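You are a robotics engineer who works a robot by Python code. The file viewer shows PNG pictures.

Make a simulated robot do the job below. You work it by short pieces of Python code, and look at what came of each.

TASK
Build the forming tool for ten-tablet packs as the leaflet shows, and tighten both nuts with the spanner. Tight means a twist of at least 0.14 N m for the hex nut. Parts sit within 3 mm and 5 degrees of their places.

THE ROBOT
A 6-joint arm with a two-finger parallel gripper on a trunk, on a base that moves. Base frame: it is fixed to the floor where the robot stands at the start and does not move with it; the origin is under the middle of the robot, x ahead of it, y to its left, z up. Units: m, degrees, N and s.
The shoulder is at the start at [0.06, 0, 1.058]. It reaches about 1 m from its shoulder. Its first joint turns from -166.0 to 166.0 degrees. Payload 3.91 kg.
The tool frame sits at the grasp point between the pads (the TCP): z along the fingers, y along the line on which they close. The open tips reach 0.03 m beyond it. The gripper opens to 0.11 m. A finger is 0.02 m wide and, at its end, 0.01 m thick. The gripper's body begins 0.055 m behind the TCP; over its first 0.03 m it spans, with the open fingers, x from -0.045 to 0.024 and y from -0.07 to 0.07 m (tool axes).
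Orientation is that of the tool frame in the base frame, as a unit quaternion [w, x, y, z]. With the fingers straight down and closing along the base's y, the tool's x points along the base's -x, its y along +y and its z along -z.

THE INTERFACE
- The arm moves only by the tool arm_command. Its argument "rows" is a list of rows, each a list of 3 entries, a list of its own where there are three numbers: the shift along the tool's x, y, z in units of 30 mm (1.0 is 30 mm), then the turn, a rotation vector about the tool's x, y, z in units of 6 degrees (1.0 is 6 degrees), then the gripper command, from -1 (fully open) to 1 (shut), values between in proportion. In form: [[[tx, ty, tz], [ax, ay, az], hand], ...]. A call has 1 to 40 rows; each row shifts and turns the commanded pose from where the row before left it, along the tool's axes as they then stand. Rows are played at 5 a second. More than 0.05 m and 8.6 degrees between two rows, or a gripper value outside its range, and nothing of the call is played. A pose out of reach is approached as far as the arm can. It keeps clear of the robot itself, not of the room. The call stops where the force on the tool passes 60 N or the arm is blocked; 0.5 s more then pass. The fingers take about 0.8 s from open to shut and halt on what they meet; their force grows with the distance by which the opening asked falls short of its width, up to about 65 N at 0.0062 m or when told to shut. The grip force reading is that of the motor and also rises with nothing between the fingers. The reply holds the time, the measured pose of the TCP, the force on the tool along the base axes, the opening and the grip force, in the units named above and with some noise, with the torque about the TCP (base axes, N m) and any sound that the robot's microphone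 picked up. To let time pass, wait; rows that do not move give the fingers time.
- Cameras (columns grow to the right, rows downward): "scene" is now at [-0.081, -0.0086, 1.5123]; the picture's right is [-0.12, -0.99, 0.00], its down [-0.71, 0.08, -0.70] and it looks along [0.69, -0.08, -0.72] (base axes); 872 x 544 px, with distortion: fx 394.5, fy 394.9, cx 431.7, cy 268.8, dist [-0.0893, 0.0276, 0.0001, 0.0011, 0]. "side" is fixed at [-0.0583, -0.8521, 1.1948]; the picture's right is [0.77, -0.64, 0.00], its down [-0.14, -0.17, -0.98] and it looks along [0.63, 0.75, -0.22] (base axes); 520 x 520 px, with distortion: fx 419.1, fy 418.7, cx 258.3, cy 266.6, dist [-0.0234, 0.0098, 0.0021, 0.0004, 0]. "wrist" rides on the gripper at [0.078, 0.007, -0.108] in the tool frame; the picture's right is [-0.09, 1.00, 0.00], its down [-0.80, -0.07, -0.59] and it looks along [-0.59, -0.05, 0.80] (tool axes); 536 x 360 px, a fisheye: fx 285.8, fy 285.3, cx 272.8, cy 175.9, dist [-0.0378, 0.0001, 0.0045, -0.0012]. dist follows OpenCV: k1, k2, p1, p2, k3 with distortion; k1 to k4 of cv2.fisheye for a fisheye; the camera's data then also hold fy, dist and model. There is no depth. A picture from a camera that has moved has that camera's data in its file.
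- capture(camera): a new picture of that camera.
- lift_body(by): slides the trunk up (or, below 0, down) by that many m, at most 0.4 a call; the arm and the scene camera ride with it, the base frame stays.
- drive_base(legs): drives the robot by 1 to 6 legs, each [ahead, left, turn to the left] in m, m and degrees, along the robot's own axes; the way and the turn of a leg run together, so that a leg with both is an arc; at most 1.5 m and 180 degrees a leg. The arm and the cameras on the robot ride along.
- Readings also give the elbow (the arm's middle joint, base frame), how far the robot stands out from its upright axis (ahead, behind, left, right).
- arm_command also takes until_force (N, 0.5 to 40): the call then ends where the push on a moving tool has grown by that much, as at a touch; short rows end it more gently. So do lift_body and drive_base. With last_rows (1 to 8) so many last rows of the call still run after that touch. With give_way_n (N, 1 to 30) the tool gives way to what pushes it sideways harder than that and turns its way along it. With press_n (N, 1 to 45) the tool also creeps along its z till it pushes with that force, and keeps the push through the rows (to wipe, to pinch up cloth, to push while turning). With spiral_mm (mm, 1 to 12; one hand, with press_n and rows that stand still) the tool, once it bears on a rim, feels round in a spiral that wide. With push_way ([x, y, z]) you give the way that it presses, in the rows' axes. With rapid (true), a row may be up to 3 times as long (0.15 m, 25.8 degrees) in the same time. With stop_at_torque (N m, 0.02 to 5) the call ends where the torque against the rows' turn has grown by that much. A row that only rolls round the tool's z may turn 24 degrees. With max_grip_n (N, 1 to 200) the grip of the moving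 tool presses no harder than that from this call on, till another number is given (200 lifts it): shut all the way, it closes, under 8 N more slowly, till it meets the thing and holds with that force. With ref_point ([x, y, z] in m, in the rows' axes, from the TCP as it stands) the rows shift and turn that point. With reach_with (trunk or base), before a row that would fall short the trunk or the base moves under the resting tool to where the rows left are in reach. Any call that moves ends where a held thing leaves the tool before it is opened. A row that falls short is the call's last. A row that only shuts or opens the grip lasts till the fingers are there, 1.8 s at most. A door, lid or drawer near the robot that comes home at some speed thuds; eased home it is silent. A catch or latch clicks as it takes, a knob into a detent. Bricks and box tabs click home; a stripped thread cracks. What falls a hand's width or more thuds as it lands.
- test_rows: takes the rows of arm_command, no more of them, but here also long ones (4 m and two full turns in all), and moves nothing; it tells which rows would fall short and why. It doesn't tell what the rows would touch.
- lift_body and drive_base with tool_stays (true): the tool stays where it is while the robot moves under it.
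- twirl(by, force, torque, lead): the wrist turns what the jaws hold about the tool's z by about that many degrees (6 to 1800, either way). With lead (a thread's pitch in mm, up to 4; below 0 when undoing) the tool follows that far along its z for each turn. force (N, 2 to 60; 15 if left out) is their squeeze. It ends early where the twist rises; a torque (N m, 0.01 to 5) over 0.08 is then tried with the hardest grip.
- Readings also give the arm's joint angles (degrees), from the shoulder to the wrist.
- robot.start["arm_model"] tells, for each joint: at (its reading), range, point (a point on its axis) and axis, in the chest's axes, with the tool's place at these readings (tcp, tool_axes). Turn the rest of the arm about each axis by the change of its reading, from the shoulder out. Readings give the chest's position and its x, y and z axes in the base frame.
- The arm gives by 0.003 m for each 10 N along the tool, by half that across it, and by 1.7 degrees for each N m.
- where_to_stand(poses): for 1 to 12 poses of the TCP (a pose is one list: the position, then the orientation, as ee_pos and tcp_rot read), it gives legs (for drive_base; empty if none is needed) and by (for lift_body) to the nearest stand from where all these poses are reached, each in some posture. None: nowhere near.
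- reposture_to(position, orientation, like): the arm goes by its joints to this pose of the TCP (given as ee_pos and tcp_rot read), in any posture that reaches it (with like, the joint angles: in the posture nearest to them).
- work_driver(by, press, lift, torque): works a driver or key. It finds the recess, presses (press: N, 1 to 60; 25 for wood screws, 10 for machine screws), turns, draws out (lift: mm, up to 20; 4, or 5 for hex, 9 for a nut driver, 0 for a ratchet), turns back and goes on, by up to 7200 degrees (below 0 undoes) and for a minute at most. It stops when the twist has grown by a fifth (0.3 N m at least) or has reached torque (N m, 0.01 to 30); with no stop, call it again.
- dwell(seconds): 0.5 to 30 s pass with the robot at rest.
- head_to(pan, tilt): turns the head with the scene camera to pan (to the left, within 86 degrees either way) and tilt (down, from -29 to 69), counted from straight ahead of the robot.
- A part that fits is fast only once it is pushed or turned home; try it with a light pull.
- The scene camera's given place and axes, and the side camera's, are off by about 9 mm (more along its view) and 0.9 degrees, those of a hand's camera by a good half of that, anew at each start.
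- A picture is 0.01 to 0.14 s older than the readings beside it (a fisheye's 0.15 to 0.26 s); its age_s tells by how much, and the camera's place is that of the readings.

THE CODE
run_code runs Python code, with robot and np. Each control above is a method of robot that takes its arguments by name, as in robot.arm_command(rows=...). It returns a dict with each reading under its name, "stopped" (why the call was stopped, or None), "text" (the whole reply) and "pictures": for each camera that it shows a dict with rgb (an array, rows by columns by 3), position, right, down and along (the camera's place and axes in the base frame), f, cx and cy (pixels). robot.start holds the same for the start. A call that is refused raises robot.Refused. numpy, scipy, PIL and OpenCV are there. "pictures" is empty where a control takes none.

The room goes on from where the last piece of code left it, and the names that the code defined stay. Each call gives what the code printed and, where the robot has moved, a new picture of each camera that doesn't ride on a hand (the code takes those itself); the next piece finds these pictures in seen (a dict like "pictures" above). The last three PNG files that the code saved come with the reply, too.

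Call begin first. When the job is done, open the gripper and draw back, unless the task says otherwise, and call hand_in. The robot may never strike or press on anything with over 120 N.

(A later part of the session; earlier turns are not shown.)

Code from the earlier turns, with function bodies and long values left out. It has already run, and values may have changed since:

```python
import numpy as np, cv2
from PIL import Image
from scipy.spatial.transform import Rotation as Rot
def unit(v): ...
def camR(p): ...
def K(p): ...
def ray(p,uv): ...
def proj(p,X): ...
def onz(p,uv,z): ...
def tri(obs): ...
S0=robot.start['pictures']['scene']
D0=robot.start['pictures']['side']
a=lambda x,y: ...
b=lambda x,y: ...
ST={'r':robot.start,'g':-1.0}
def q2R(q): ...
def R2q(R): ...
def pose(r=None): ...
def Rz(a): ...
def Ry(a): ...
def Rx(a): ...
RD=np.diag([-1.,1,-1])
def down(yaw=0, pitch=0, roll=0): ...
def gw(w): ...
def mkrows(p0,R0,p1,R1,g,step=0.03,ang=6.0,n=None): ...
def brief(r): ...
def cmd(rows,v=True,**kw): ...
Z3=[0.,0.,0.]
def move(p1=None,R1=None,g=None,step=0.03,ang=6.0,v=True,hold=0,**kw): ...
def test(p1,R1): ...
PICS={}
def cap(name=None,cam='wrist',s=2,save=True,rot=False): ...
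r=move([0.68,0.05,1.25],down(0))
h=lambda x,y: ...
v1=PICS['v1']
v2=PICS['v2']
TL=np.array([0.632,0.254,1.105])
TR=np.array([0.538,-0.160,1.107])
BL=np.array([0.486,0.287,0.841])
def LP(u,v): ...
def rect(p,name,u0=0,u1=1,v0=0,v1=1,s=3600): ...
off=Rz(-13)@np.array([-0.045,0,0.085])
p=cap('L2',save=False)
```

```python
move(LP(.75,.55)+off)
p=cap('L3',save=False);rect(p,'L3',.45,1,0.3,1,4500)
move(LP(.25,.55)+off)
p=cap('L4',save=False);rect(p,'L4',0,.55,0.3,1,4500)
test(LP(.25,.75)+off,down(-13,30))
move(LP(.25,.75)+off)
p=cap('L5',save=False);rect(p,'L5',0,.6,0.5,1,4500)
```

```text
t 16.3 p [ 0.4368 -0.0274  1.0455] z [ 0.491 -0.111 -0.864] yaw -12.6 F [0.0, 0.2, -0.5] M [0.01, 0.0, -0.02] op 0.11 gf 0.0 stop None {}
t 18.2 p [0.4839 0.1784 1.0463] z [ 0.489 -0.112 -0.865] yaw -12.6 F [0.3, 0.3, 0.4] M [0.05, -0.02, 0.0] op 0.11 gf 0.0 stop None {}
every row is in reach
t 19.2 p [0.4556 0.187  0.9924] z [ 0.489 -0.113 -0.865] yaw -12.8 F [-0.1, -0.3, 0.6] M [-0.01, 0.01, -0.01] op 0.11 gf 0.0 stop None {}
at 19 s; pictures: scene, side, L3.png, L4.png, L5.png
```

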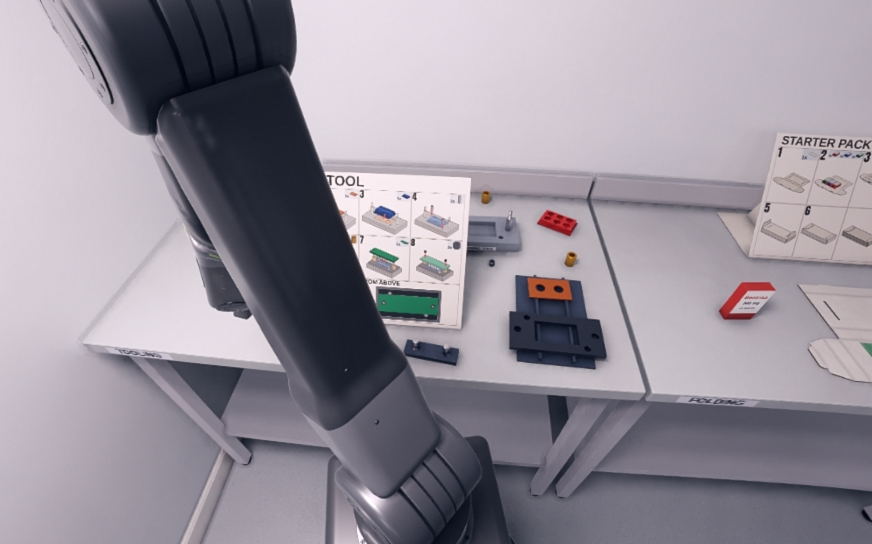

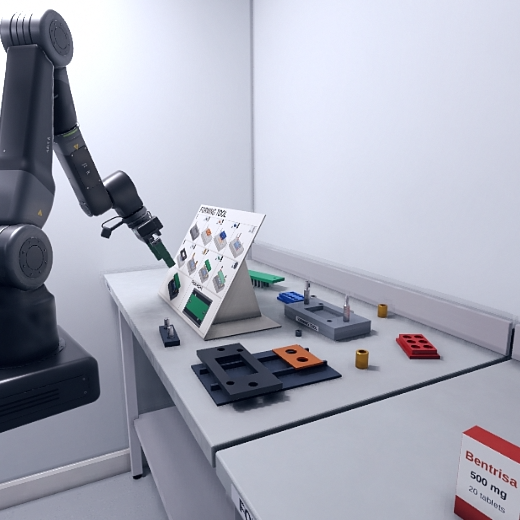

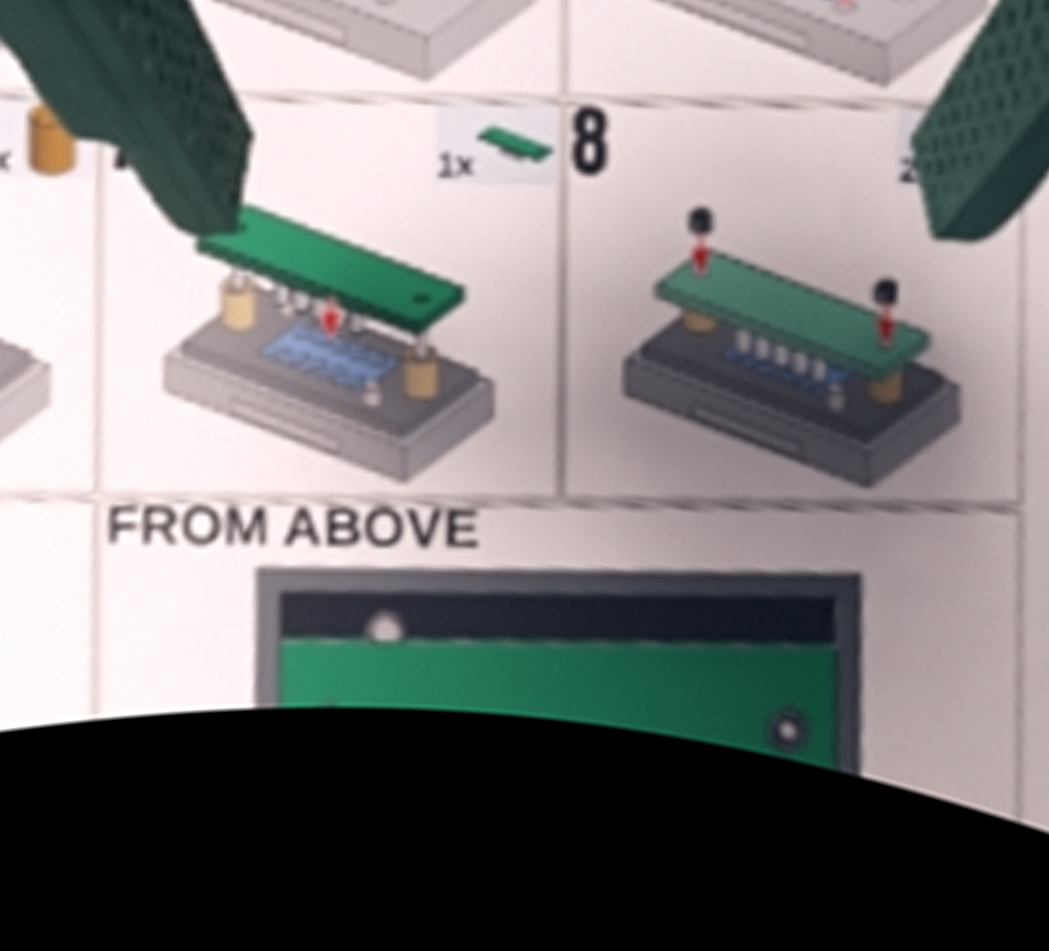

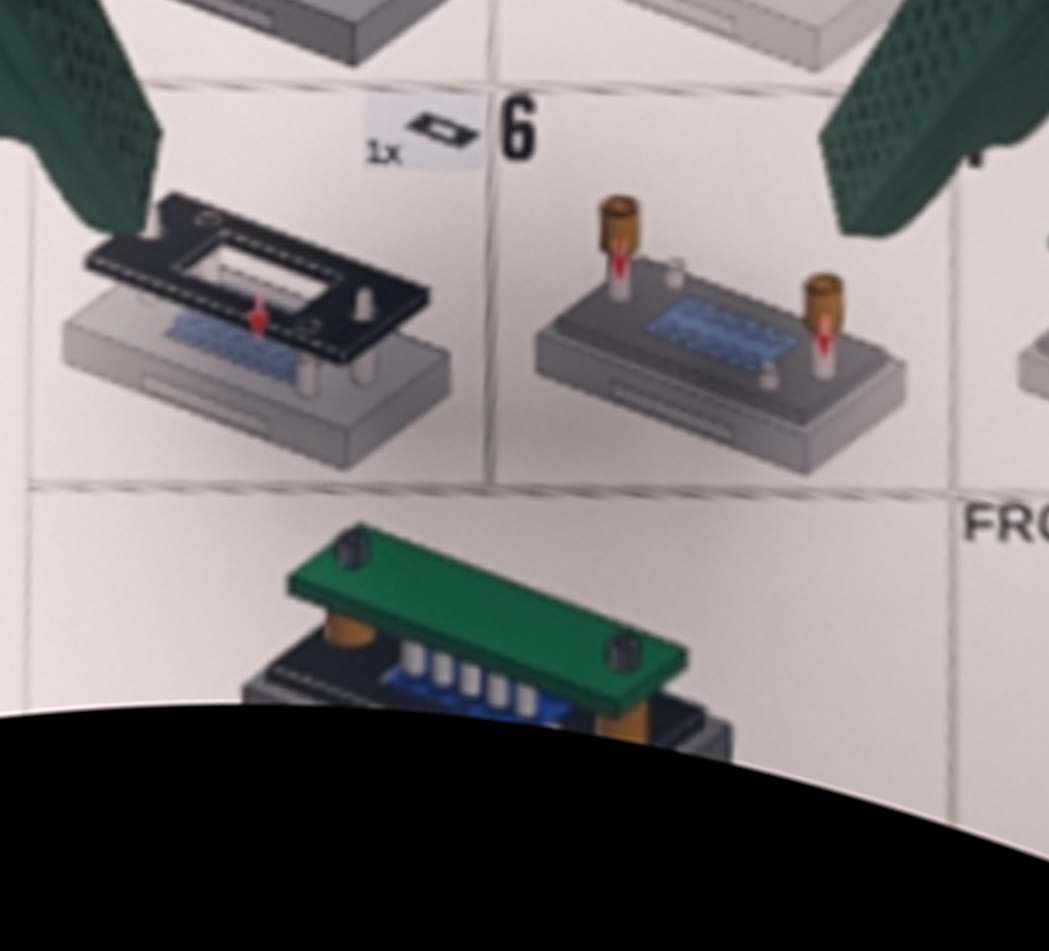

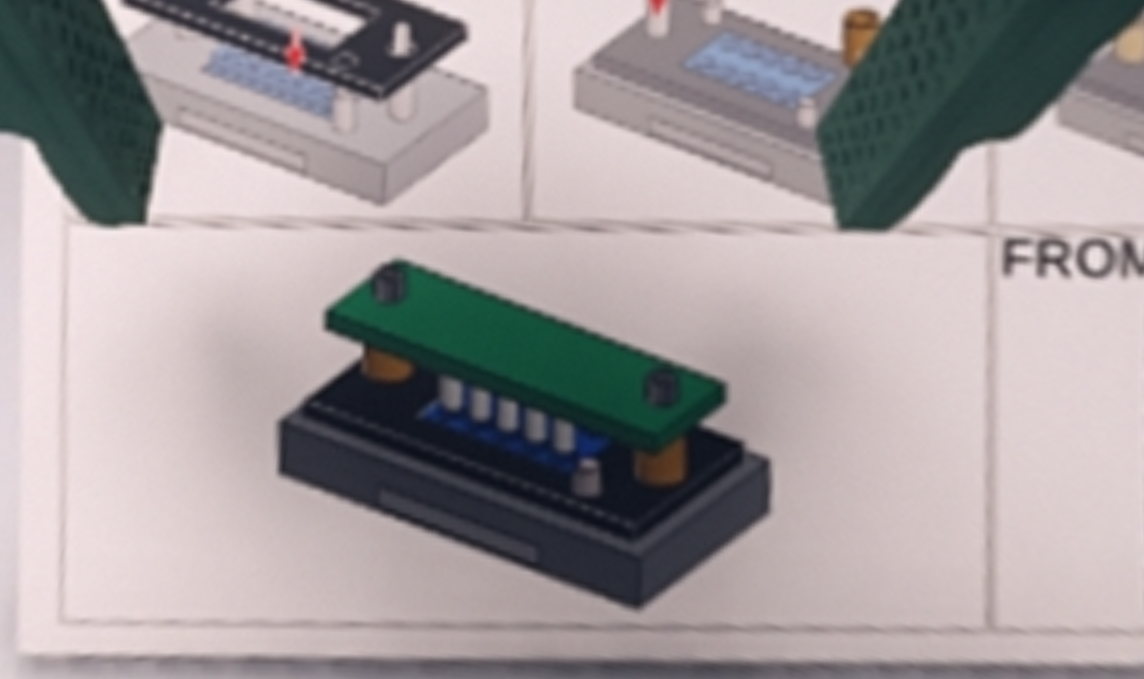

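```python
move([0.42,0.19,1.10]);move([0.42,0.19,1.25],down(-13,0))
r=robot.lift_body(by=0.06);ST['r']=r;print(r['text'])
S=S0
for uv in [(643,392),(400,375),(84,343),(591,200),(215,183)]:
    print(uv,onz(S,uv,0.842))
move([0.42,-0.25,1.20],down(-13,0))
cap('v3')
r=robot.capture(camera='side');Image.fromarray(r['pictures']['side']['rgb']).resize((1300,1300),Image.LANCZOS).save('side.png')
print(ST['r']['text'])
```

```text
t 20.4 p [0.4171 0.1906 1.1006] z [ 0.488 -0.106 -0.866] yaw -12.6 F [0.1, -0.2, 1.1] M [0.01, 0.0, 0.02] op 0.11 gf 0.0 stop None {}
t 21.9 p [0.422  0.189  1.2486] z [ 0.002 -0.002 -1.   ] yaw -12.6 F [-0.2, -0.1, -0.1] M [0.04, -0.01, 0.01] op 0.11 gf 0.1 stop None {}
time_s: 23.1
ee_pos: [0.4207, 0.1899, 1.3094]
tcp_rot: [0.001, 0.111, 0.994, -0.002]
force: [-0.4, -0.1, -0.5]
moment: [-0.01, 0.01, 0.0]
opening: 0.11
gripper_force: 0.0
joint angles: [-36.9, 11.9, 0.0, 75.5, -0.1, 92.6, 49.6]
elbow: [0.094, 0.0237, 1.5475]
trunk travel left (down, up): [-0.533, 0.007]
robot x, y, heading: [-0.0012, -0.0005, -0.4]
stands out: [0.471, 0.28, 0.29, 0.28]
chest position: [0.0, 0.0008, 1.1172]
chest axes: [[1.0, 0.0, -0.0004], [0.0, 1.0, -0.0006], [0.0004, 0.0006, 1.0]]
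head pan, tilt: [-6.7, 45.7]
(643, 392) [ 0.2044 -0.4393  0.842 ]
(400, 375) [0.2968 0.0067 0.842 ]
(84, 343) [0.4358 0.6702 0.842 ]
(591, 200) [ 0.7929 -0.5795  0.842 ]
(215, 183) [1.0186 0.545  0.842 ]
t 27.4 p [ 0.4202 -0.2502  1.1997] z [-0.002  0.002 -1.   ] yaw -13.1 F [-0.5, 1.6, 0.5] M [0.04, 0.0, -0.04] op 0.11 gf 0.0 stop None {}
time_s: 27.4
ee_pos: [0.4202, -0.2502, 1.1997]
tcp_rot: [-0.001, 0.114, 0.993, 0.001]
force: [-0.5, 1.6, 0.5]
moment: [0.04, 0.0, -0.04]
opening: 0.11
gripper_force: 0.0
joint angles: [26.3, 19.3, 0.0, 84.4, 0.2, 76.4, -13.2]
elbow: [0.1414, -0.0446, 1.5385]
joints allow a turn about the tool's z of: [180.0, -160.0]
trunk travel left (down, up): [-0.533, 0.007]
robot x, y, heading: [-0.0012, -0.0005, -0.4]
stands out: [0.498, 0.28, 0.28, 0.321]
chest position: [-0.0003, -0.0008, 1.1164]
chest axes: [[1.0, 0.0, -0.0006], [0.0, 1.0, 0.0006], [0.0006, -0.0006, 1.0]]
head pan, tilt: [-6.7, 45.7]
at 27 s; pictures: scene, side, v3.png, side.png
```

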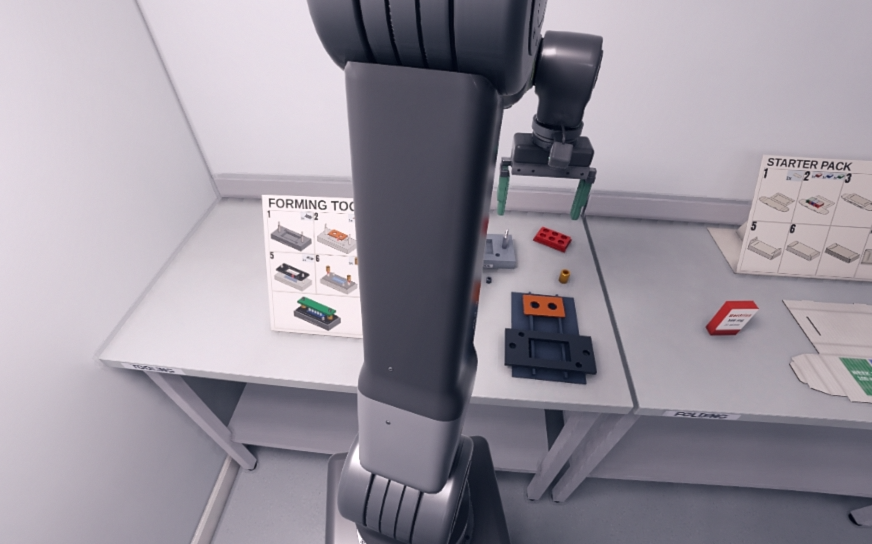

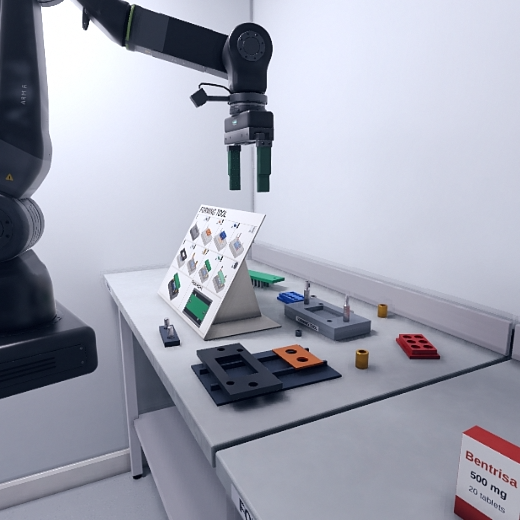

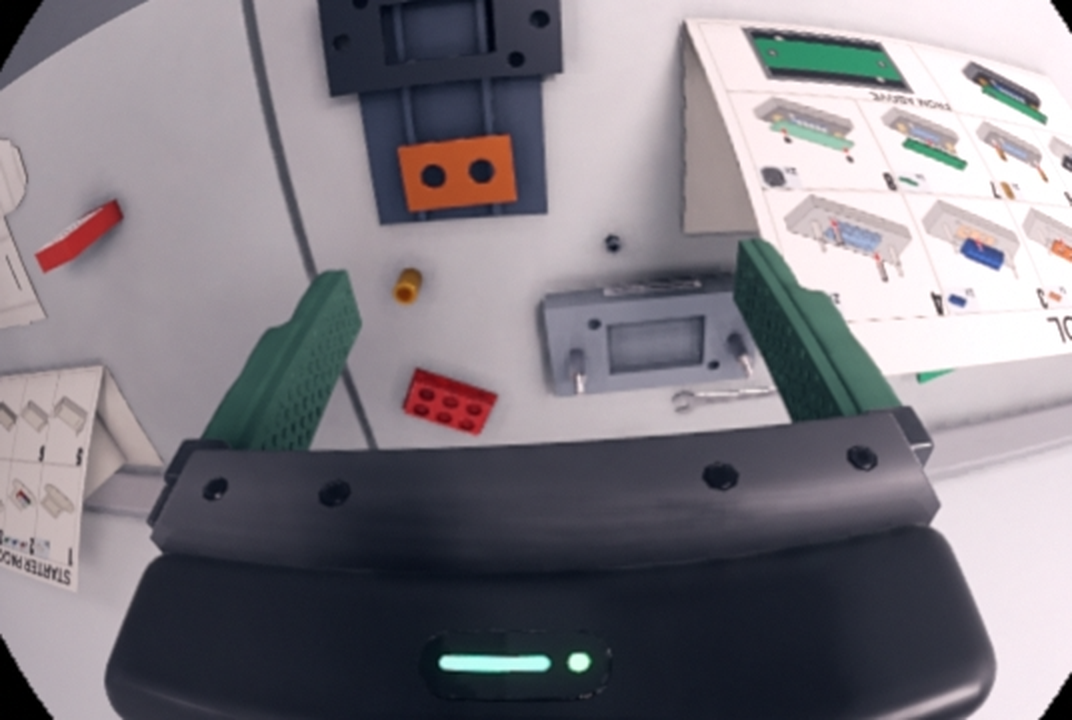

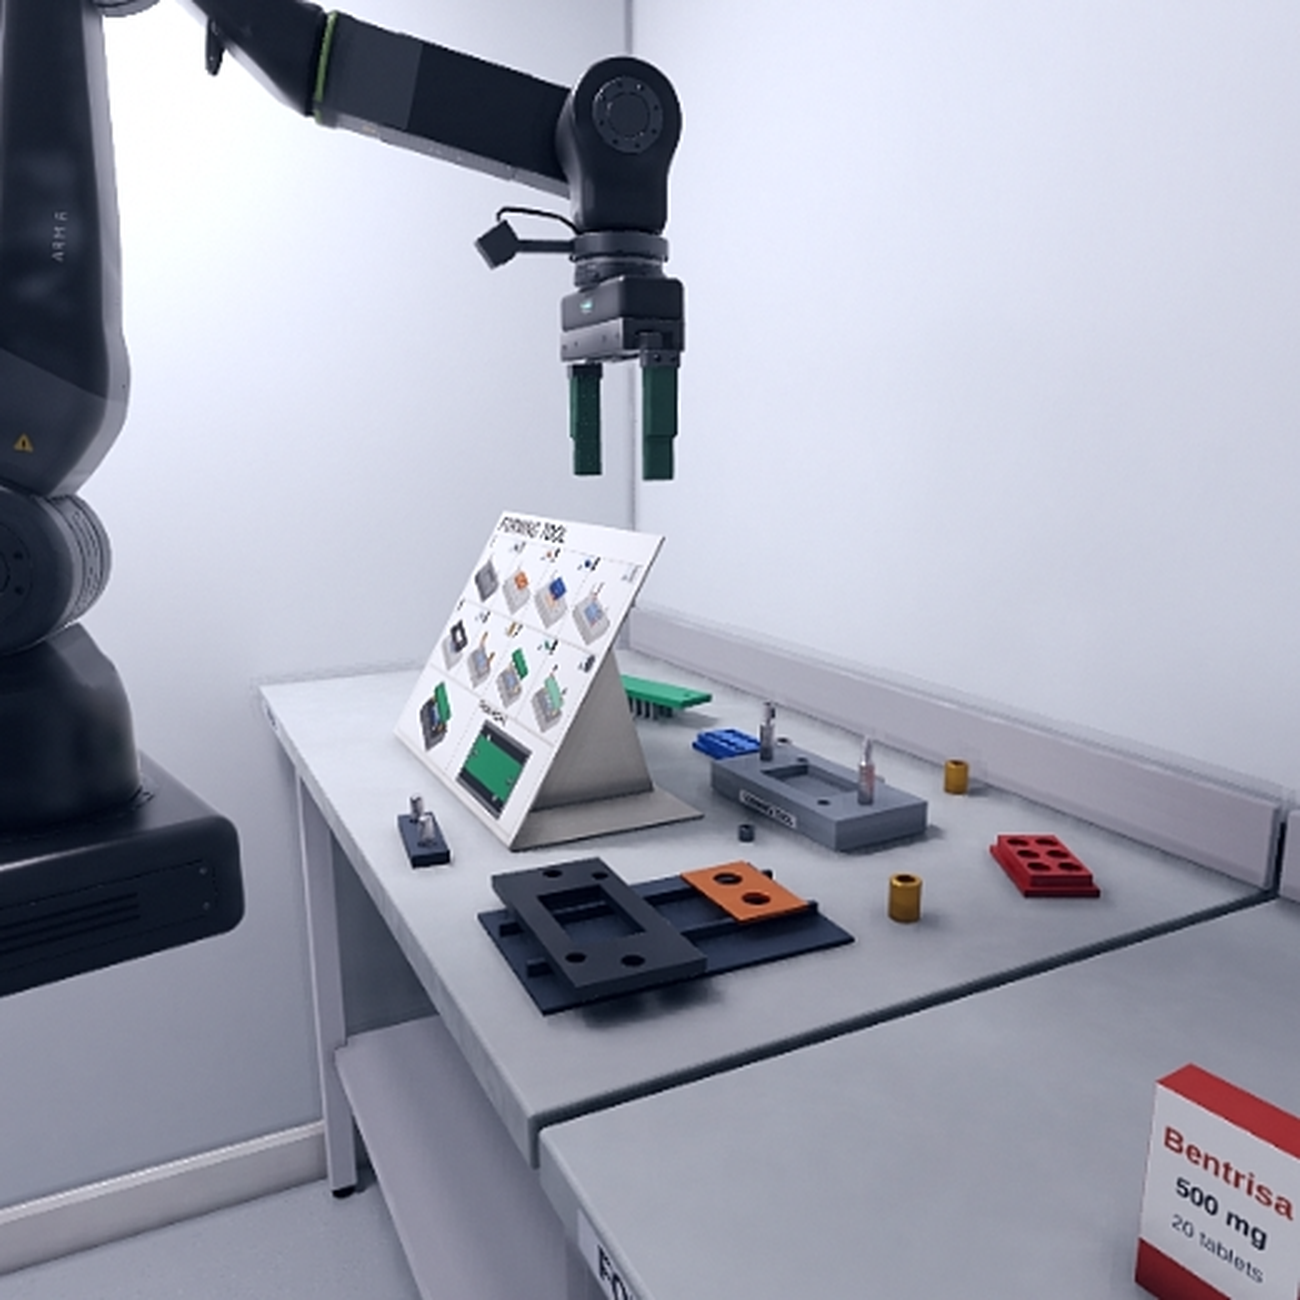

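```python
import time
move([0.46,-0.35,1.05],down(-12,0))
for i in range(4):
    r=robot.dwell(seconds=0.5); c=robot.capture(camera='wrist'); p=c['pictures']['wrist']
    print(r['ee_pos'],r['tcp_rot'],r['force'],r['moment'],p['position'],p['along'],p['right'],r['time_s'])
print(c.keys())
for i in range(4):
    c=robot.capture(camera='wrist'); p=c['pictures']['wrist']; print(p['position'],p['along'],p['right'])
```

```text
t 29.4 p [ 0.4579 -0.351   1.0485] z [ 0.002  0.002 -1.   ] yaw -12.1 F [-0.7, 0.8, -1.1] M [0.01, -0.01, 0.02] op 0.11 gf 0.0 stop None {}
[0.4583, -0.3513, 1.0483] [0.001, 0.105, 0.994, 0.0] [-0.3, -0.4, -0.6] [0.0, 0.02, -0.01] [ 0.3838 -0.328   1.1579] [ 0.5714 -0.1756 -0.8017] [0.2952 0.9554 0.0011] 29.9
[0.4583, -0.3512, 1.0484] [0.001, 0.105, 0.994, 0.0] [-0.3, 0.4, -0.5] [-0.02, 0.02, 0.02] [ 0.3838 -0.3279  1.158 ] [ 0.5713 -0.1756 -0.8017] [0.2952 0.9554 0.0011] 30.4
[0.4583, -0.3512, 1.0484] [0.001, 0.105, 0.994, 0.0] [0.8, -1.1, -0.1] [0.02, 0.02, -0.01] [ 0.3838 -0.3279  1.158 ] [ 0.5714 -0.1756 -0.8017] [0.2952 0.9554 0.0011] 30.9
[0.4583, -0.3512, 1.0484] [0.001, 0.105, 0.994, 0.001] [-0.4, -0.2, 0.1] [-0.01, 0.01, 0.02] [ 0.3838 -0.3279  1.158 ] [ 0.5714 -0.1756 -0.8017] [0.2952 0.9554 0.0011] 31.4
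dict_keys(['stopped', 'text', 'taken', 'pictures'])
[ 0.3838 -0.3279  1.158 ] [ 0.5714 -0.1756 -0.8017] [0.2952 0.9554 0.0011]
[ 0.3838 -0.3279  1.158 ] [ 0.5714 -0.1756 -0.8017] [0.2952 0.9554 0.0011]
[ 0.3838 -0.3279  1.158 ] [ 0.5714 -0.1756 -0.8017] [0.2952 0.9554 0.0011]
[ 0.3838 -0.3279  1.158 ] [ 0.5714 -0.1756 -0.8017] [0.2952 0.9554 0.0011]
at 31 s; pictures: scene, side
```

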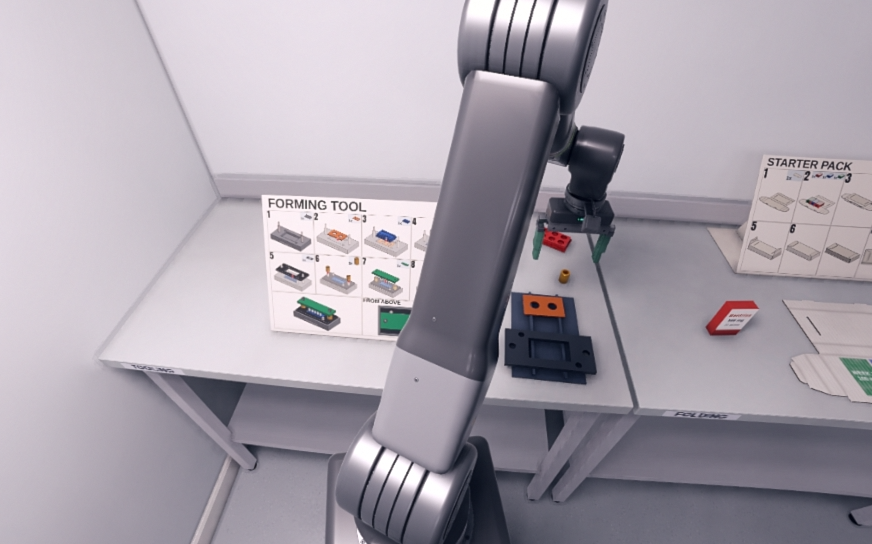

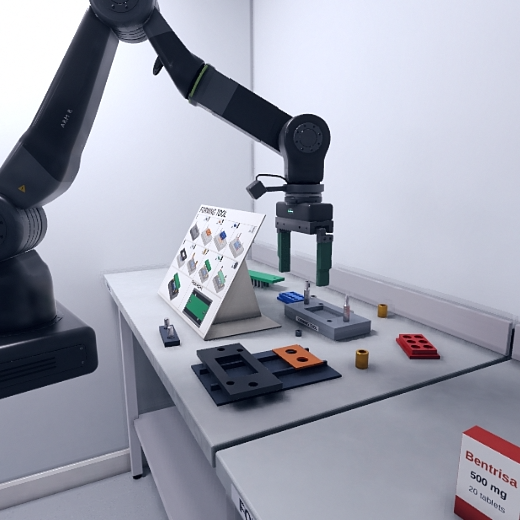

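```python
def dw(s=0.5,v=False):
    r=robot.dwell(seconds=s); ST['r']=r
    if v: brief(r)
    return r
def shot(name=None,n=3,save=False,s=2,rot=False):
    dw()
    ims=[]
    for i in range(n):
        p=robot.capture(camera='wrist')['pictures']['wrist']; ims.append(p['rgb'].astype(np.float32))
    p=dict(p); p['rgb']=np.clip(np.mean(ims,0)+.5,0,255).astype(np.uint8); p['tcp']=pose(); p['op']=ST['r']['opening']
    if name: PICS[name]=p
    if name and save:
        im=Image.fromarray(p['rgb']); im=im.resize((im.width*s,im.height*s),Image.LANCZOS)
        (im.rotate(180) if rot else im).save(name+'.png')
    return p
dw()
t0=time.time()
move([0.46,-0.35,1.05],down(-12,0));dw(v=True)
move([0.46,-0.35,1.05],down(-12,0));dw(v=True)
C=np.array([0.46,-0.34,0.86])
i=0
for yaw,z,dx,pit in [(-12,1.05,0,0),(-12,0.95,0.01,0),(-57,0.96,0.0,0),(-102,0.95,0.01,0),(-102,1.03,-0.01,0),(-147,0.97,0.0,0),(-12,0.97,0.03,-15),(33,0.96,0.0,0),(78,0.95,0.01,0),(78,1.03,-0.01,0),(123,0.97,0.0,0)]:
    P=np.array([C[0],C[1],z])+Rz(yaw)@np.array([dx,0,0])
    move(P,down(yaw,pit),ang=8); shot('c%d'%i); i+=1
print(time.time()-t0)
def sheet(names,fn,cols=4,s=1):
    ims=[PICS[n]['rgb'] for n in names]
    while len(ims)%cols: ims.append(np.zeros_like(ims[0]))
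    im=np.vstack([np.hstack(ims[i:i+cols]) for i in range(0,len(ims),cols)])
    im=Image.fromarray(im); im.resize((int(im.width*s),int(im.height*s)),Image.LANCZOS).save(fn+'.png')
sheet(['c%d'%k for k in range(i)],'sheet',3)
```

```text
t 32.4 p [ 0.4622 -0.3504  1.0533] z [ 0.002 -0.    -1.   ] yaw -12.1 F [-0.8, 0.3, -0.2] M [0.01, 0.02, 0.01] op 0.11 gf 0.1 stop None {}
t 32.9 p [ 0.4622 -0.3505  1.0532] z [ 0.002 -0.    -1.   ] yaw -12.1 F [0.0, 0.9, -0.1] M [0.0, 0.0, 0.0] op 0.11 gf 0.0 stop None {}
t 34.0 p [ 0.4574 -0.3505  1.0474] z [-0.004  0.002 -1.   ] yaw -12.1 F [-0.4, -1.1, 0.0] M [-0.01, 0.01, 0.05] op 0.11 gf 0.1 stop None {}
t 34.5 p [ 0.4574 -0.3505  1.0473] z [-0.004  0.002 -1.   ] yaw -12.1 F [-1.0, 0.7, -0.6] M [0.02, 0.01, 0.03] op 0.11 gf 0.0 stop None {}
t 35.2 p [ 0.4609 -0.3393  1.0527] z [ 0.004  0.002 -1.   ] yaw -12.1 F [0.3, 0.6, -0.3] M [0.0, -0.03, -0.02] op 0.11 gf 0.1 stop None {}
t 36.9 p [ 0.4694 -0.3423  0.9473] z [-0.002 -0.004 -1.   ] yaw -12.2 F [0.1, -0.2, -1.0] M [-0.02, 0.01, 0.0] op 0.11 gf 0.0 stop None {}
t 38.9 p [ 0.4597 -0.3396  0.9621] z [-0.002  0.001 -1.   ] yaw -56.8 F [0.1, -0.2, -0.3] M [0.05, -0.03, -0.02] op 0.11 gf 0.0 stop None {}
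t 41.0 p [ 0.4579 -0.3494  0.9506] z [-0.002 -0.001 -1.   ] yaw -102.0 F [1.0, 0.6, 0.7] M [0.0, 0.0, 0.01] op 0.11 gf 0.0 stop None {}
t 42.6 p [ 0.4614 -0.3309  1.0271] z [-0.    -0.003 -1.   ] yaw -101.9 F [-0.8, 0.4, -0.1] M [0.01, 0.01, -0.03] op 0.11 gf 0.0 stop None {}
t 44.6 p [ 0.461  -0.3392  0.9711] z [ 0.005  0.006 -1.   ] yaw -147.0 F [-0.8, -0.4, 0.1] M [0.01, 0.0, -0.02] op 0.11 gf 0.0 stop None {}
t 48.8 p [ 0.4893 -0.3456  0.9695] z [-0.253  0.057 -0.966] yaw -12.1 F [0.3, -0.6, 0.1] M [0.0, -0.01, 0.02] op 0.11 gf 0.0 stop None {}
t 50.9 p [ 0.4588 -0.3417  0.961 ] z [ 0.001 -0.002 -1.   ] yaw 33.2 F [-1.4, -0.6, 0.3] M [0.0, 0.0, -0.01] op 0.11 gf 0.0 stop None {}
t 53.0 p [ 0.4633 -0.3287  0.9498] z [ 0.005  0.004 -1.   ] yaw 78.1 F [-0.7, -0.2, 0.4] M [0.01, -0.03, 0.01] op 0.11 gf 0.1 stop None {}
t 54.5 p [ 0.4568 -0.3505  1.0302] z [ 0.004 -0.005 -1.   ] yaw 77.9 F [0.2, 0.8, -0.6] M [-0.01, 0.0, 0.02] op 0.11 gf 0.0 stop None {}
t 56.5 p [ 0.4595 -0.338   0.969 ] z [-0.004  0.005 -1.   ] yaw -236.9 F [0.0, 1.2, 0.2] M [0.0, 0.01, 0.0] op 0.11 gf 0.1 stop None {}
78.54311990737915
at 57 s; pictures: scene, side, sheet.png
```

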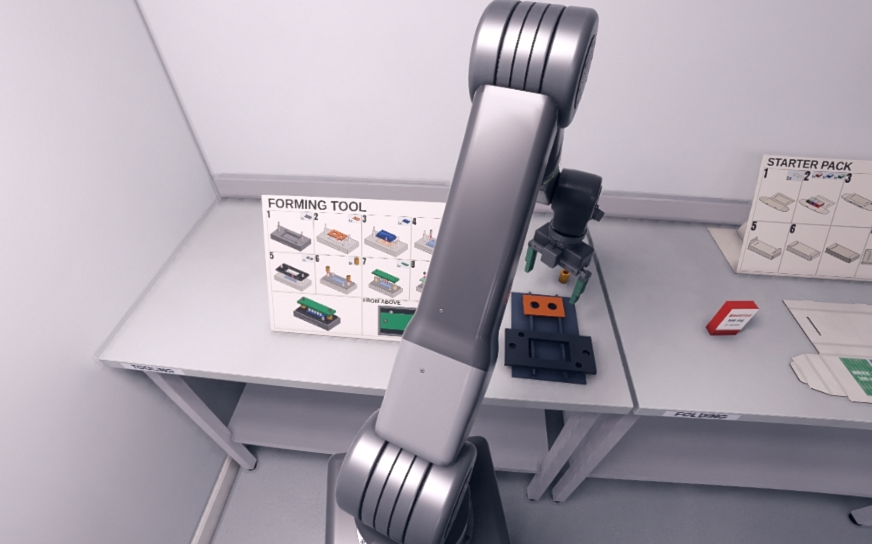

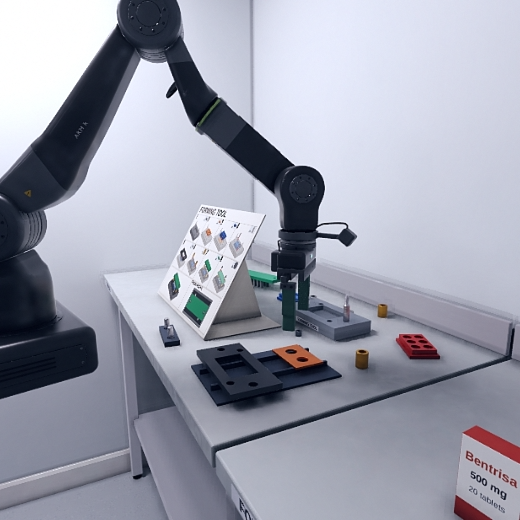

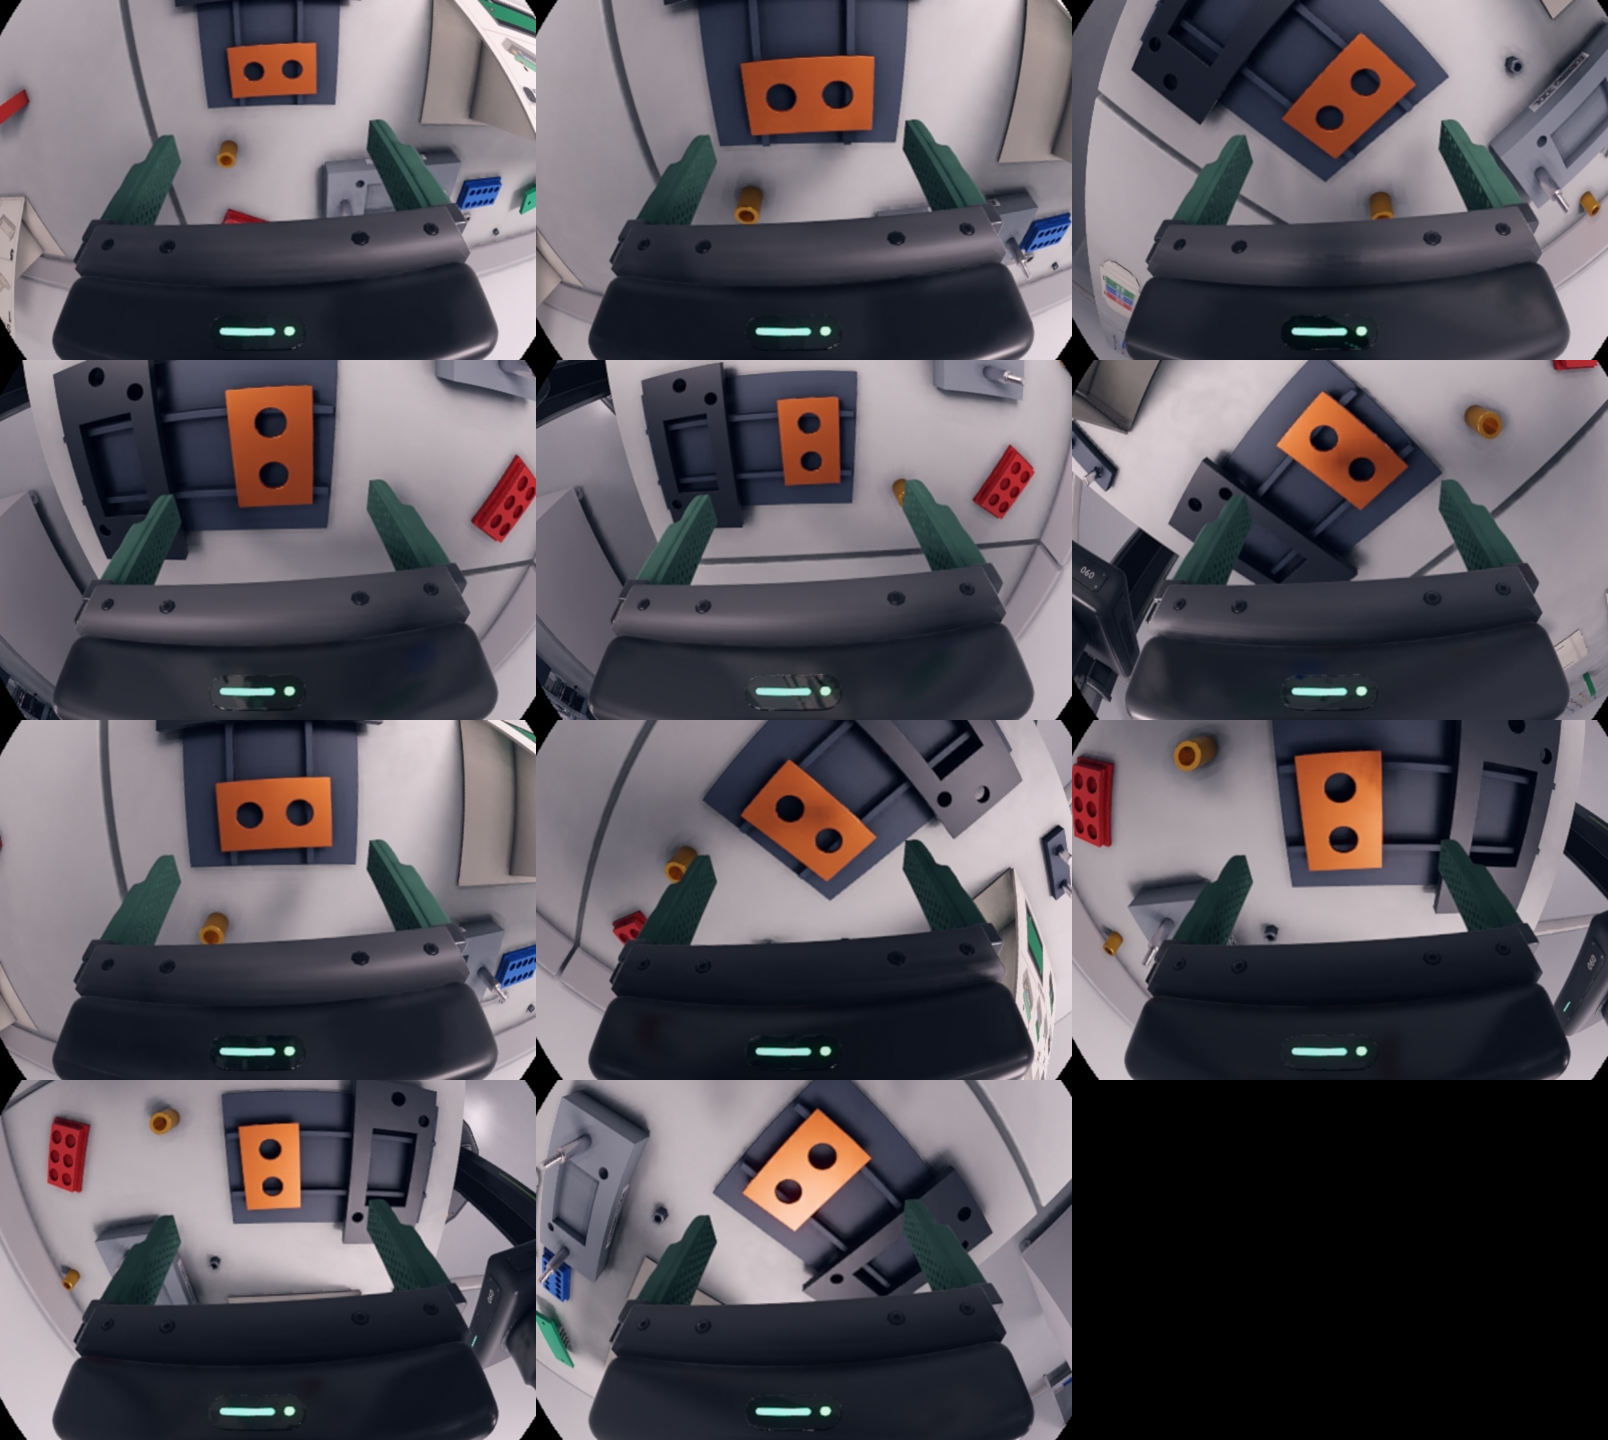

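```python
from scipy.optimize import least_squares
from scipy.ndimage import map_coordinates, gaussian_filter, gaussian_filter1d
# nominal camera-in-tool from the readings
Rs=[];ts=[]
for n,p in PICS.items():
    if n[0]=='c':
        t,R=p['tcp']; Rs.append(R.T@camR(p)); ts.append(R.T@(p['position']-t))
Rtc=Rot.from_matrix(Rs).mean().as_matrix(); ttc=np.mean(ts,0); print(Rtc,ttc,np.std(ts,0))
HE=np.zeros(6)
def toolpose(p):
    R=camR(p)@Rtc.T; return p['position']-R@ttc,R
def fix(p,he=None):
    he=HE if he is None else he
    if p['model']!='fisheye' or p.get('fixed'): return p
    t,R=toolpose(p); Rc=R@Rot.from_rotvec(he[3:6]).as_matrix()@Rtc
    q=dict(p); q['position']=t+R@(ttc+he[:3]); q['right'],q['down'],q['along']=Rc.T; q['fixed']=True
    if len(he)>6: q['f']=p['f']*(1+he[6]); q['fy']=p['fy']*(1+he[6])
    return q
def chan(p,kind):
    im=p['rgb'].astype(np.float32)
    if kind=='gray': return im.mean(2)
    if kind=='orange': return im[...,0]-im[...,2]
    if kind=='blue': return im[...,2]-im[...,0]
    if kind=='green': return im[...,1]-im[...,0]
    if kind=='R': return im[...,0]
    if kind=='G': return im[...,1]
    if kind=='B': return im[...,2]
def orange_pts(p):
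    im=p['rgb'].astype(np.float32); c=im[...,0]-im[...,2]
    m=((c>45)&(im[...,1]>0.3*im[...,0])).astype(np.uint8)
    n,lab,st,cen=cv2.connectedComponentsWithStats(m); k=1+np.argmax(st[1:,4])
    m=(lab==k).astype(np.uint8)
    cs,hi=cv2.findContours(m,cv2.RETR_CCOMP,cv2.CHAIN_APPROX_NONE)
    out=[]
    for cc,hh in zip(cs,hi[0]):
        if hh[3]>=0 and len(cc)>20: out.append(cv2.fitEllipse(cc)[0])
    return out
names=['c%d'%k for k in range(11)]
obs={}
for n in names:
    o=orange_pts(PICS[n]); X=[onz(PICS[n],u,0.858) for u in o]; i=np.argsort([x[1] for x in X]); obs[n]=[o[j] for j in i]
def res(x):
    return np.concatenate([(proj(fix(PICS[n],x[:6]),x[6:].reshape(2,3))-np.array(obs[n])).ravel() for n in names]+[x[:3]/0.005*0.1,x[3:6]/0.01*0.1])
x0=np.r_[np.zeros(6),0.46,-0.35,0.858,0.46,-0.31,0.858]
s=least_squares(res,x0,x_scale=0.001); print(s.x,np.std(s.fun)); print(s.fun[:-6].reshape(-1,4).round(2))
HE=s.x[:6].copy()
```

```text
[[-0.0873 -0.8014 -0.5918]
 [ 0.9962 -0.0704 -0.0516]
 [-0.0003 -0.594   0.8045]] [ 0.0781  0.0073 -0.1093] [0.0007 0.0009 0.0007]
[ 0.0027 -0.0013 -0.002  -0.0085 -0.0057 -0.0036  0.4567 -0.3579  0.8656  0.4664 -0.3183  0.8657] 0.6192458603689478
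[[-0.15  0.07  0.03 -0.14]
 [-1.48  0.06 -1.61 -0.22]
 [ 0.87 -0.28  0.82 -0.3 ]
 [ 0.36  0.19  0.5   0.42]
 [ 0.86  0.81  0.89  0.86]
 [-1.07 -0.8  -1.19 -0.86]
 [-0.17  0.08 -0.08  0.05]
 [ 0.27 -0.2   0.33 -0.04]
 [ 1.34  0.4   1.19  0.25]
 [-0.4  -0.57 -0.32 -0.44]
 [-0.54  0.28 -0.43  0.4 ]]
at 57 s; pictures: none, as the robot has not moved
```

```python
for n in names:
    p=PICS[n];t,R=p['tcp'];t2,R2=toolpose(p)
    print(n,((t2-t)*1000).round(2),(R.T@(t2-t)*1000).round(2),np.degrees(Rot.from_matrix(R2@R.T).as_rotvec()).round(2))
def fix2(p,he,mode):
    t,R=toolpose(p); t1,R1=p['tcp']
    if mode==1: t,R=t1,R1
    if mode==2: t=t1
    Rc=R@Rot.from_rotvec(he[3:6]).as_matrix()@Rtc
    q=dict(p); q['position']=t+R@(ttc+he[:3]); q['right'],q['down'],q['along']=Rc.T; return q
for mode in (0,1,2):
    def res(x):
        return np.concatenate([(proj(fix2(PICS[n],x[:6],mode),x[6:].reshape(2,3))-np.array(obs[n])).ravel() for n in names]+[x[:3]/0.005*0.1,x[3:6]/0.01*0.1])
    s=least_squares(res,x0,x_scale=0.001); print(mode,s.x,np.std(s.fun))
    if mode==1: print(s.fun[:-6].reshape(-1,4).round(2))
```

```text
c0 [-0.54 -0.38 -1.5 ] [ 0.46 -0.48  1.49] [ 0.04  0.01 -0.08]
c1 [0.32 2.2  1.21] [ 0.15  2.22 -1.22] [0.08 0.02 0.02]
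c2 [-0.55 -0.17 -0.27] [ 0.15 -0.55  0.27] [0.05 0.07 0.16]
c3 [-0.21 -0.39 -0.07] [-0.43 -0.13  0.07] [ 0.03 -0.05  0.02]
c4 [-1.38  1.38  1.  ] [ 1.07 -1.64 -1.  ] [ 0.12 -0.08 -0.  ]
c5 [-1.06 -1.46 -0.08] [-1.68  0.64  0.07] [ 0.1   0.02 -0.01]
c6 [-0.36 -0.54  0.48] [ 0.35 -0.61 -0.41] [-0.03 -0.03  0.19]
c7 [ 0.13  0.19 -0.1 ] [-0.21  0.08  0.09] [ 0.01 -0.32  0.  ]
c8 [ 0.03 -0.73 -0.68] [ 0.71 -0.18  0.68] [ 0.05  0.07 -0.02]
c9 [-0.1   0.79 -0.03] [-0.75  0.26  0.03] [-0.1   0.03 -0.12]
c10 [-0.21 -0.37  0.09] [ 0.19  0.38 -0.09] [ 0.05  0.13 -0.14]
0 [ 0.0027 -0.0013 -0.002  -0.0085 -0.0057 -0.0036  0.4567 -0.3579  0.8656  0.4664 -0.3183  0.8657] 0.6192458603689478
1 [ 0.0043  0.0036 -0.0091 -0.0033 -0.0045  0.039   0.4561 -0.3583  0.8662  0.4678 -0.3179  0.8662] 0.4421596940758662
[[-0.15  0.03  0.14 -0.06]
 [ 0.99  0.18  0.98  0.12]
 [ 0.4  -0.9   0.16 -0.89]
 [-0.07  0.33  0.06  0.77]
 [ 0.14  0.12  0.13 -0.25]
 [-0.19  0.41 -0.15  0.36]
 [-1.13  0.09 -0.95  0.08]
 [-0.04  0.41 -0.1   0.57]
 [-0.13 -0.58 -0.21 -0.94]
 [ 0.42 -0.12  0.36  0.18]
 [-0.32  0.06 -0.34  0.06]]
2 [ 0.0042  0.0029 -0.007  -0.0003 -0.0061  0.022   0.4565 -0.3581  0.866   0.4674 -0.3179  0.866 ] 0.41694101975843173
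at 57 s; pictures: none, as the robot has not moved
```

```python
move([0.465,-0.34,0.95],down(-12),ang=8)
Xh=np.array([[0.4566,-0.358,0.8658],[0.4668,-0.318,0.8658]])
def sub_pts(p):
    im=p['rgb'].astype(np.float32); c=im[...,0]-im[...,2]; out=[]
    for u in orange_pts(p):
        th=np.linspace(0,2*np.pi,90,endpoint=False); rr=np.arange(5,24,0.1)
        xs=u[0]+np.cos(th)[:,None]*rr; ys=u[1]+np.sin(th)[:,None]*rr
        v=map_coordinates(c,[ys,xs],order=1); g=gaussian_filter1d(v,8,axis=1,order=1); k=g.argmax(1)
        out.append(cv2.fitEllipse(np.c_[xs[np.arange(90),k],ys[np.arange(90),k]].astype(np.float32))[0])
    return sorted(out)
log=[];cum=np.zeros(3)
for d in [(0,0,0),(0,0,0),(1,0,0),(1,0,0),(1,0,0),(-1,0,0),(-1,0,0),(-1,0,0),(0,1,0),(0,1,0),(0,-1,0),(0,-1,0),(0,0,1),(0,0,1),(0,0,-1),(0,0,-1),(10,0,0),(-10,0,0),(0,0,-20),(0,0,20)]:
    cmd([[list(np.array(d)/30),Z3,-1]],v=False); cum+=d
    p=shot(n=1); o=sub_pts(p); t2,R2=toolpose(p)
    pf=fix(p); X=onz(pf,o,0.8658); tv=t2-(X.mean(0)-Xh.mean(0))
    log.append((cum.copy(),p['tcp'][0],t2,tv,np.mean(o,0)))
R0=down(-12)
for l in log: print(l[0],*[(R0.T@(l[i]-log[0][i])*1000).round(2) for i in (1,2,3)],l[4].round(2))
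print(log[0])
```

```text
t 60.7 p [ 0.4651 -0.3418  0.951 ] z [-0.001 -0.006 -1.   ] yaw -12.1 F [0.1, 0.6, -0.6] M [-0.03, 0.0, -0.03] op 0.11 gf 0.1 stop None {}
[0. 0. 0.] [0. 0. 0.] [0. 0. 0.] [0. 0. 0.] [275.32  98.56]
[0. 0. 0.] [0. 0. 0.] [-0.    0.01  0.  ] [0.01 0.01 0.  ] [275.3   98.58]
[1. 0. 0.] [ 0.04 -0.31  1.5 ] [ 1.44 -0.63 -0.55] [ 1.04  0.15 -0.55] [275.44  99.67]
[2. 0. 0.] [0.85 0.64 1.4 ] [ 2.77 -0.37  0.88] [ 1.88 -0.02  0.88] [275.64 101.29]
[3. 0. 0.] [ 3.03 -0.64  1.6 ] [2.77 0.22 1.54] [2.59 0.88 1.54] [274.39 102.56]
[2. 0. 0.] [2.21 0.76 0.9 ] [2.54 1.9  0.84] [2.07 1.   0.84] [274.21 101.7 ]
[1. 0. 0.] [-0.13  0.84  1.1 ] [1.87 1.62 1.06] [0.89 1.09 1.06] [273.82 100.26]
[0. 0. 0.] [-1.44  0.92  2.2 ] [ 0.12 -0.04  2.33] [-0.91  0.3   2.33] [274.91  98.5 ]
[0. 1. 0.] [-0.95  1.33  1.3 ] [-0.34  0.73  1.93] [-0.68  1.44  1.93] [273.39  98.72]
[0. 2. 0.] [-0.1   2.88  1.1 ] [0.35 2.77 2.33] [-0.26  2.9   2.33] [271.37  99.59]
[0. 1. 0.] [-0.97  2.66  2.5 ] [0.04 1.77 2.11] [-0.45  1.82  2.11] [272.7   99.23]
[0. 0. 0.] [-0.38  1.1   0.4 ] [0.63 0.57 0.68] [-0.55  1.07  0.68] [273.97  98.28]
[0. 0. 1.] [-1.35  0.39  2.2 ] [0.25 0.51 2.32] [-0.41  1.22  2.32] [273.8   99.34]
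[0. 0. 2.] [-0.42  0.91  3.1 ] [-0.44  0.77  4.45] [-0.94  1.12  4.45] [273.68  99.63]
[0. 0. 1.] [ 0.28 -1.08  2.2 ] [ 1.15 -0.11  2.61] [0.06 0.31 2.61] [275.16 100.1 ]
[0. 0. 0.] [0.12 0.59 1.3 ] [1.87 0.91 1.92] [-0.15  0.28  1.92] [275.11  99.39]
[10.  0.  0.] [9.31 0.99 1.2 ] [10.17  1.19  0.6 ] [9.38 1.3  0.6 ] [274.75 110.48]
[0. 0. 0.] [-1.42 -0.41  1.4 ] [-0.28  0.46  1.87] [-1.18  0.25  1.87] [274.72  98.1 ]
[  0.   0. -20.] [ -1.57   0.33 -19.3 ] [ -0.43   0.33 -18.33] [ -1.28   0.28 -18.33] [274.52  88.82]
[0. 0. 0.] [-0.87  1.21  1.6 ] [0.69 0.27 1.24] [-0.12  1.02  1.24] [274.01  99.06]
(array([0., 0., 0.]), array([ 0.4651, -0.3416,  0.9511]), array([ 0.4663, -0.3425,  0.9513]), array([ 0.4657, -0.3417,  0.9513]), array([275.3197,  98.564 ]))
at 81 s; pictures: scene, side
```

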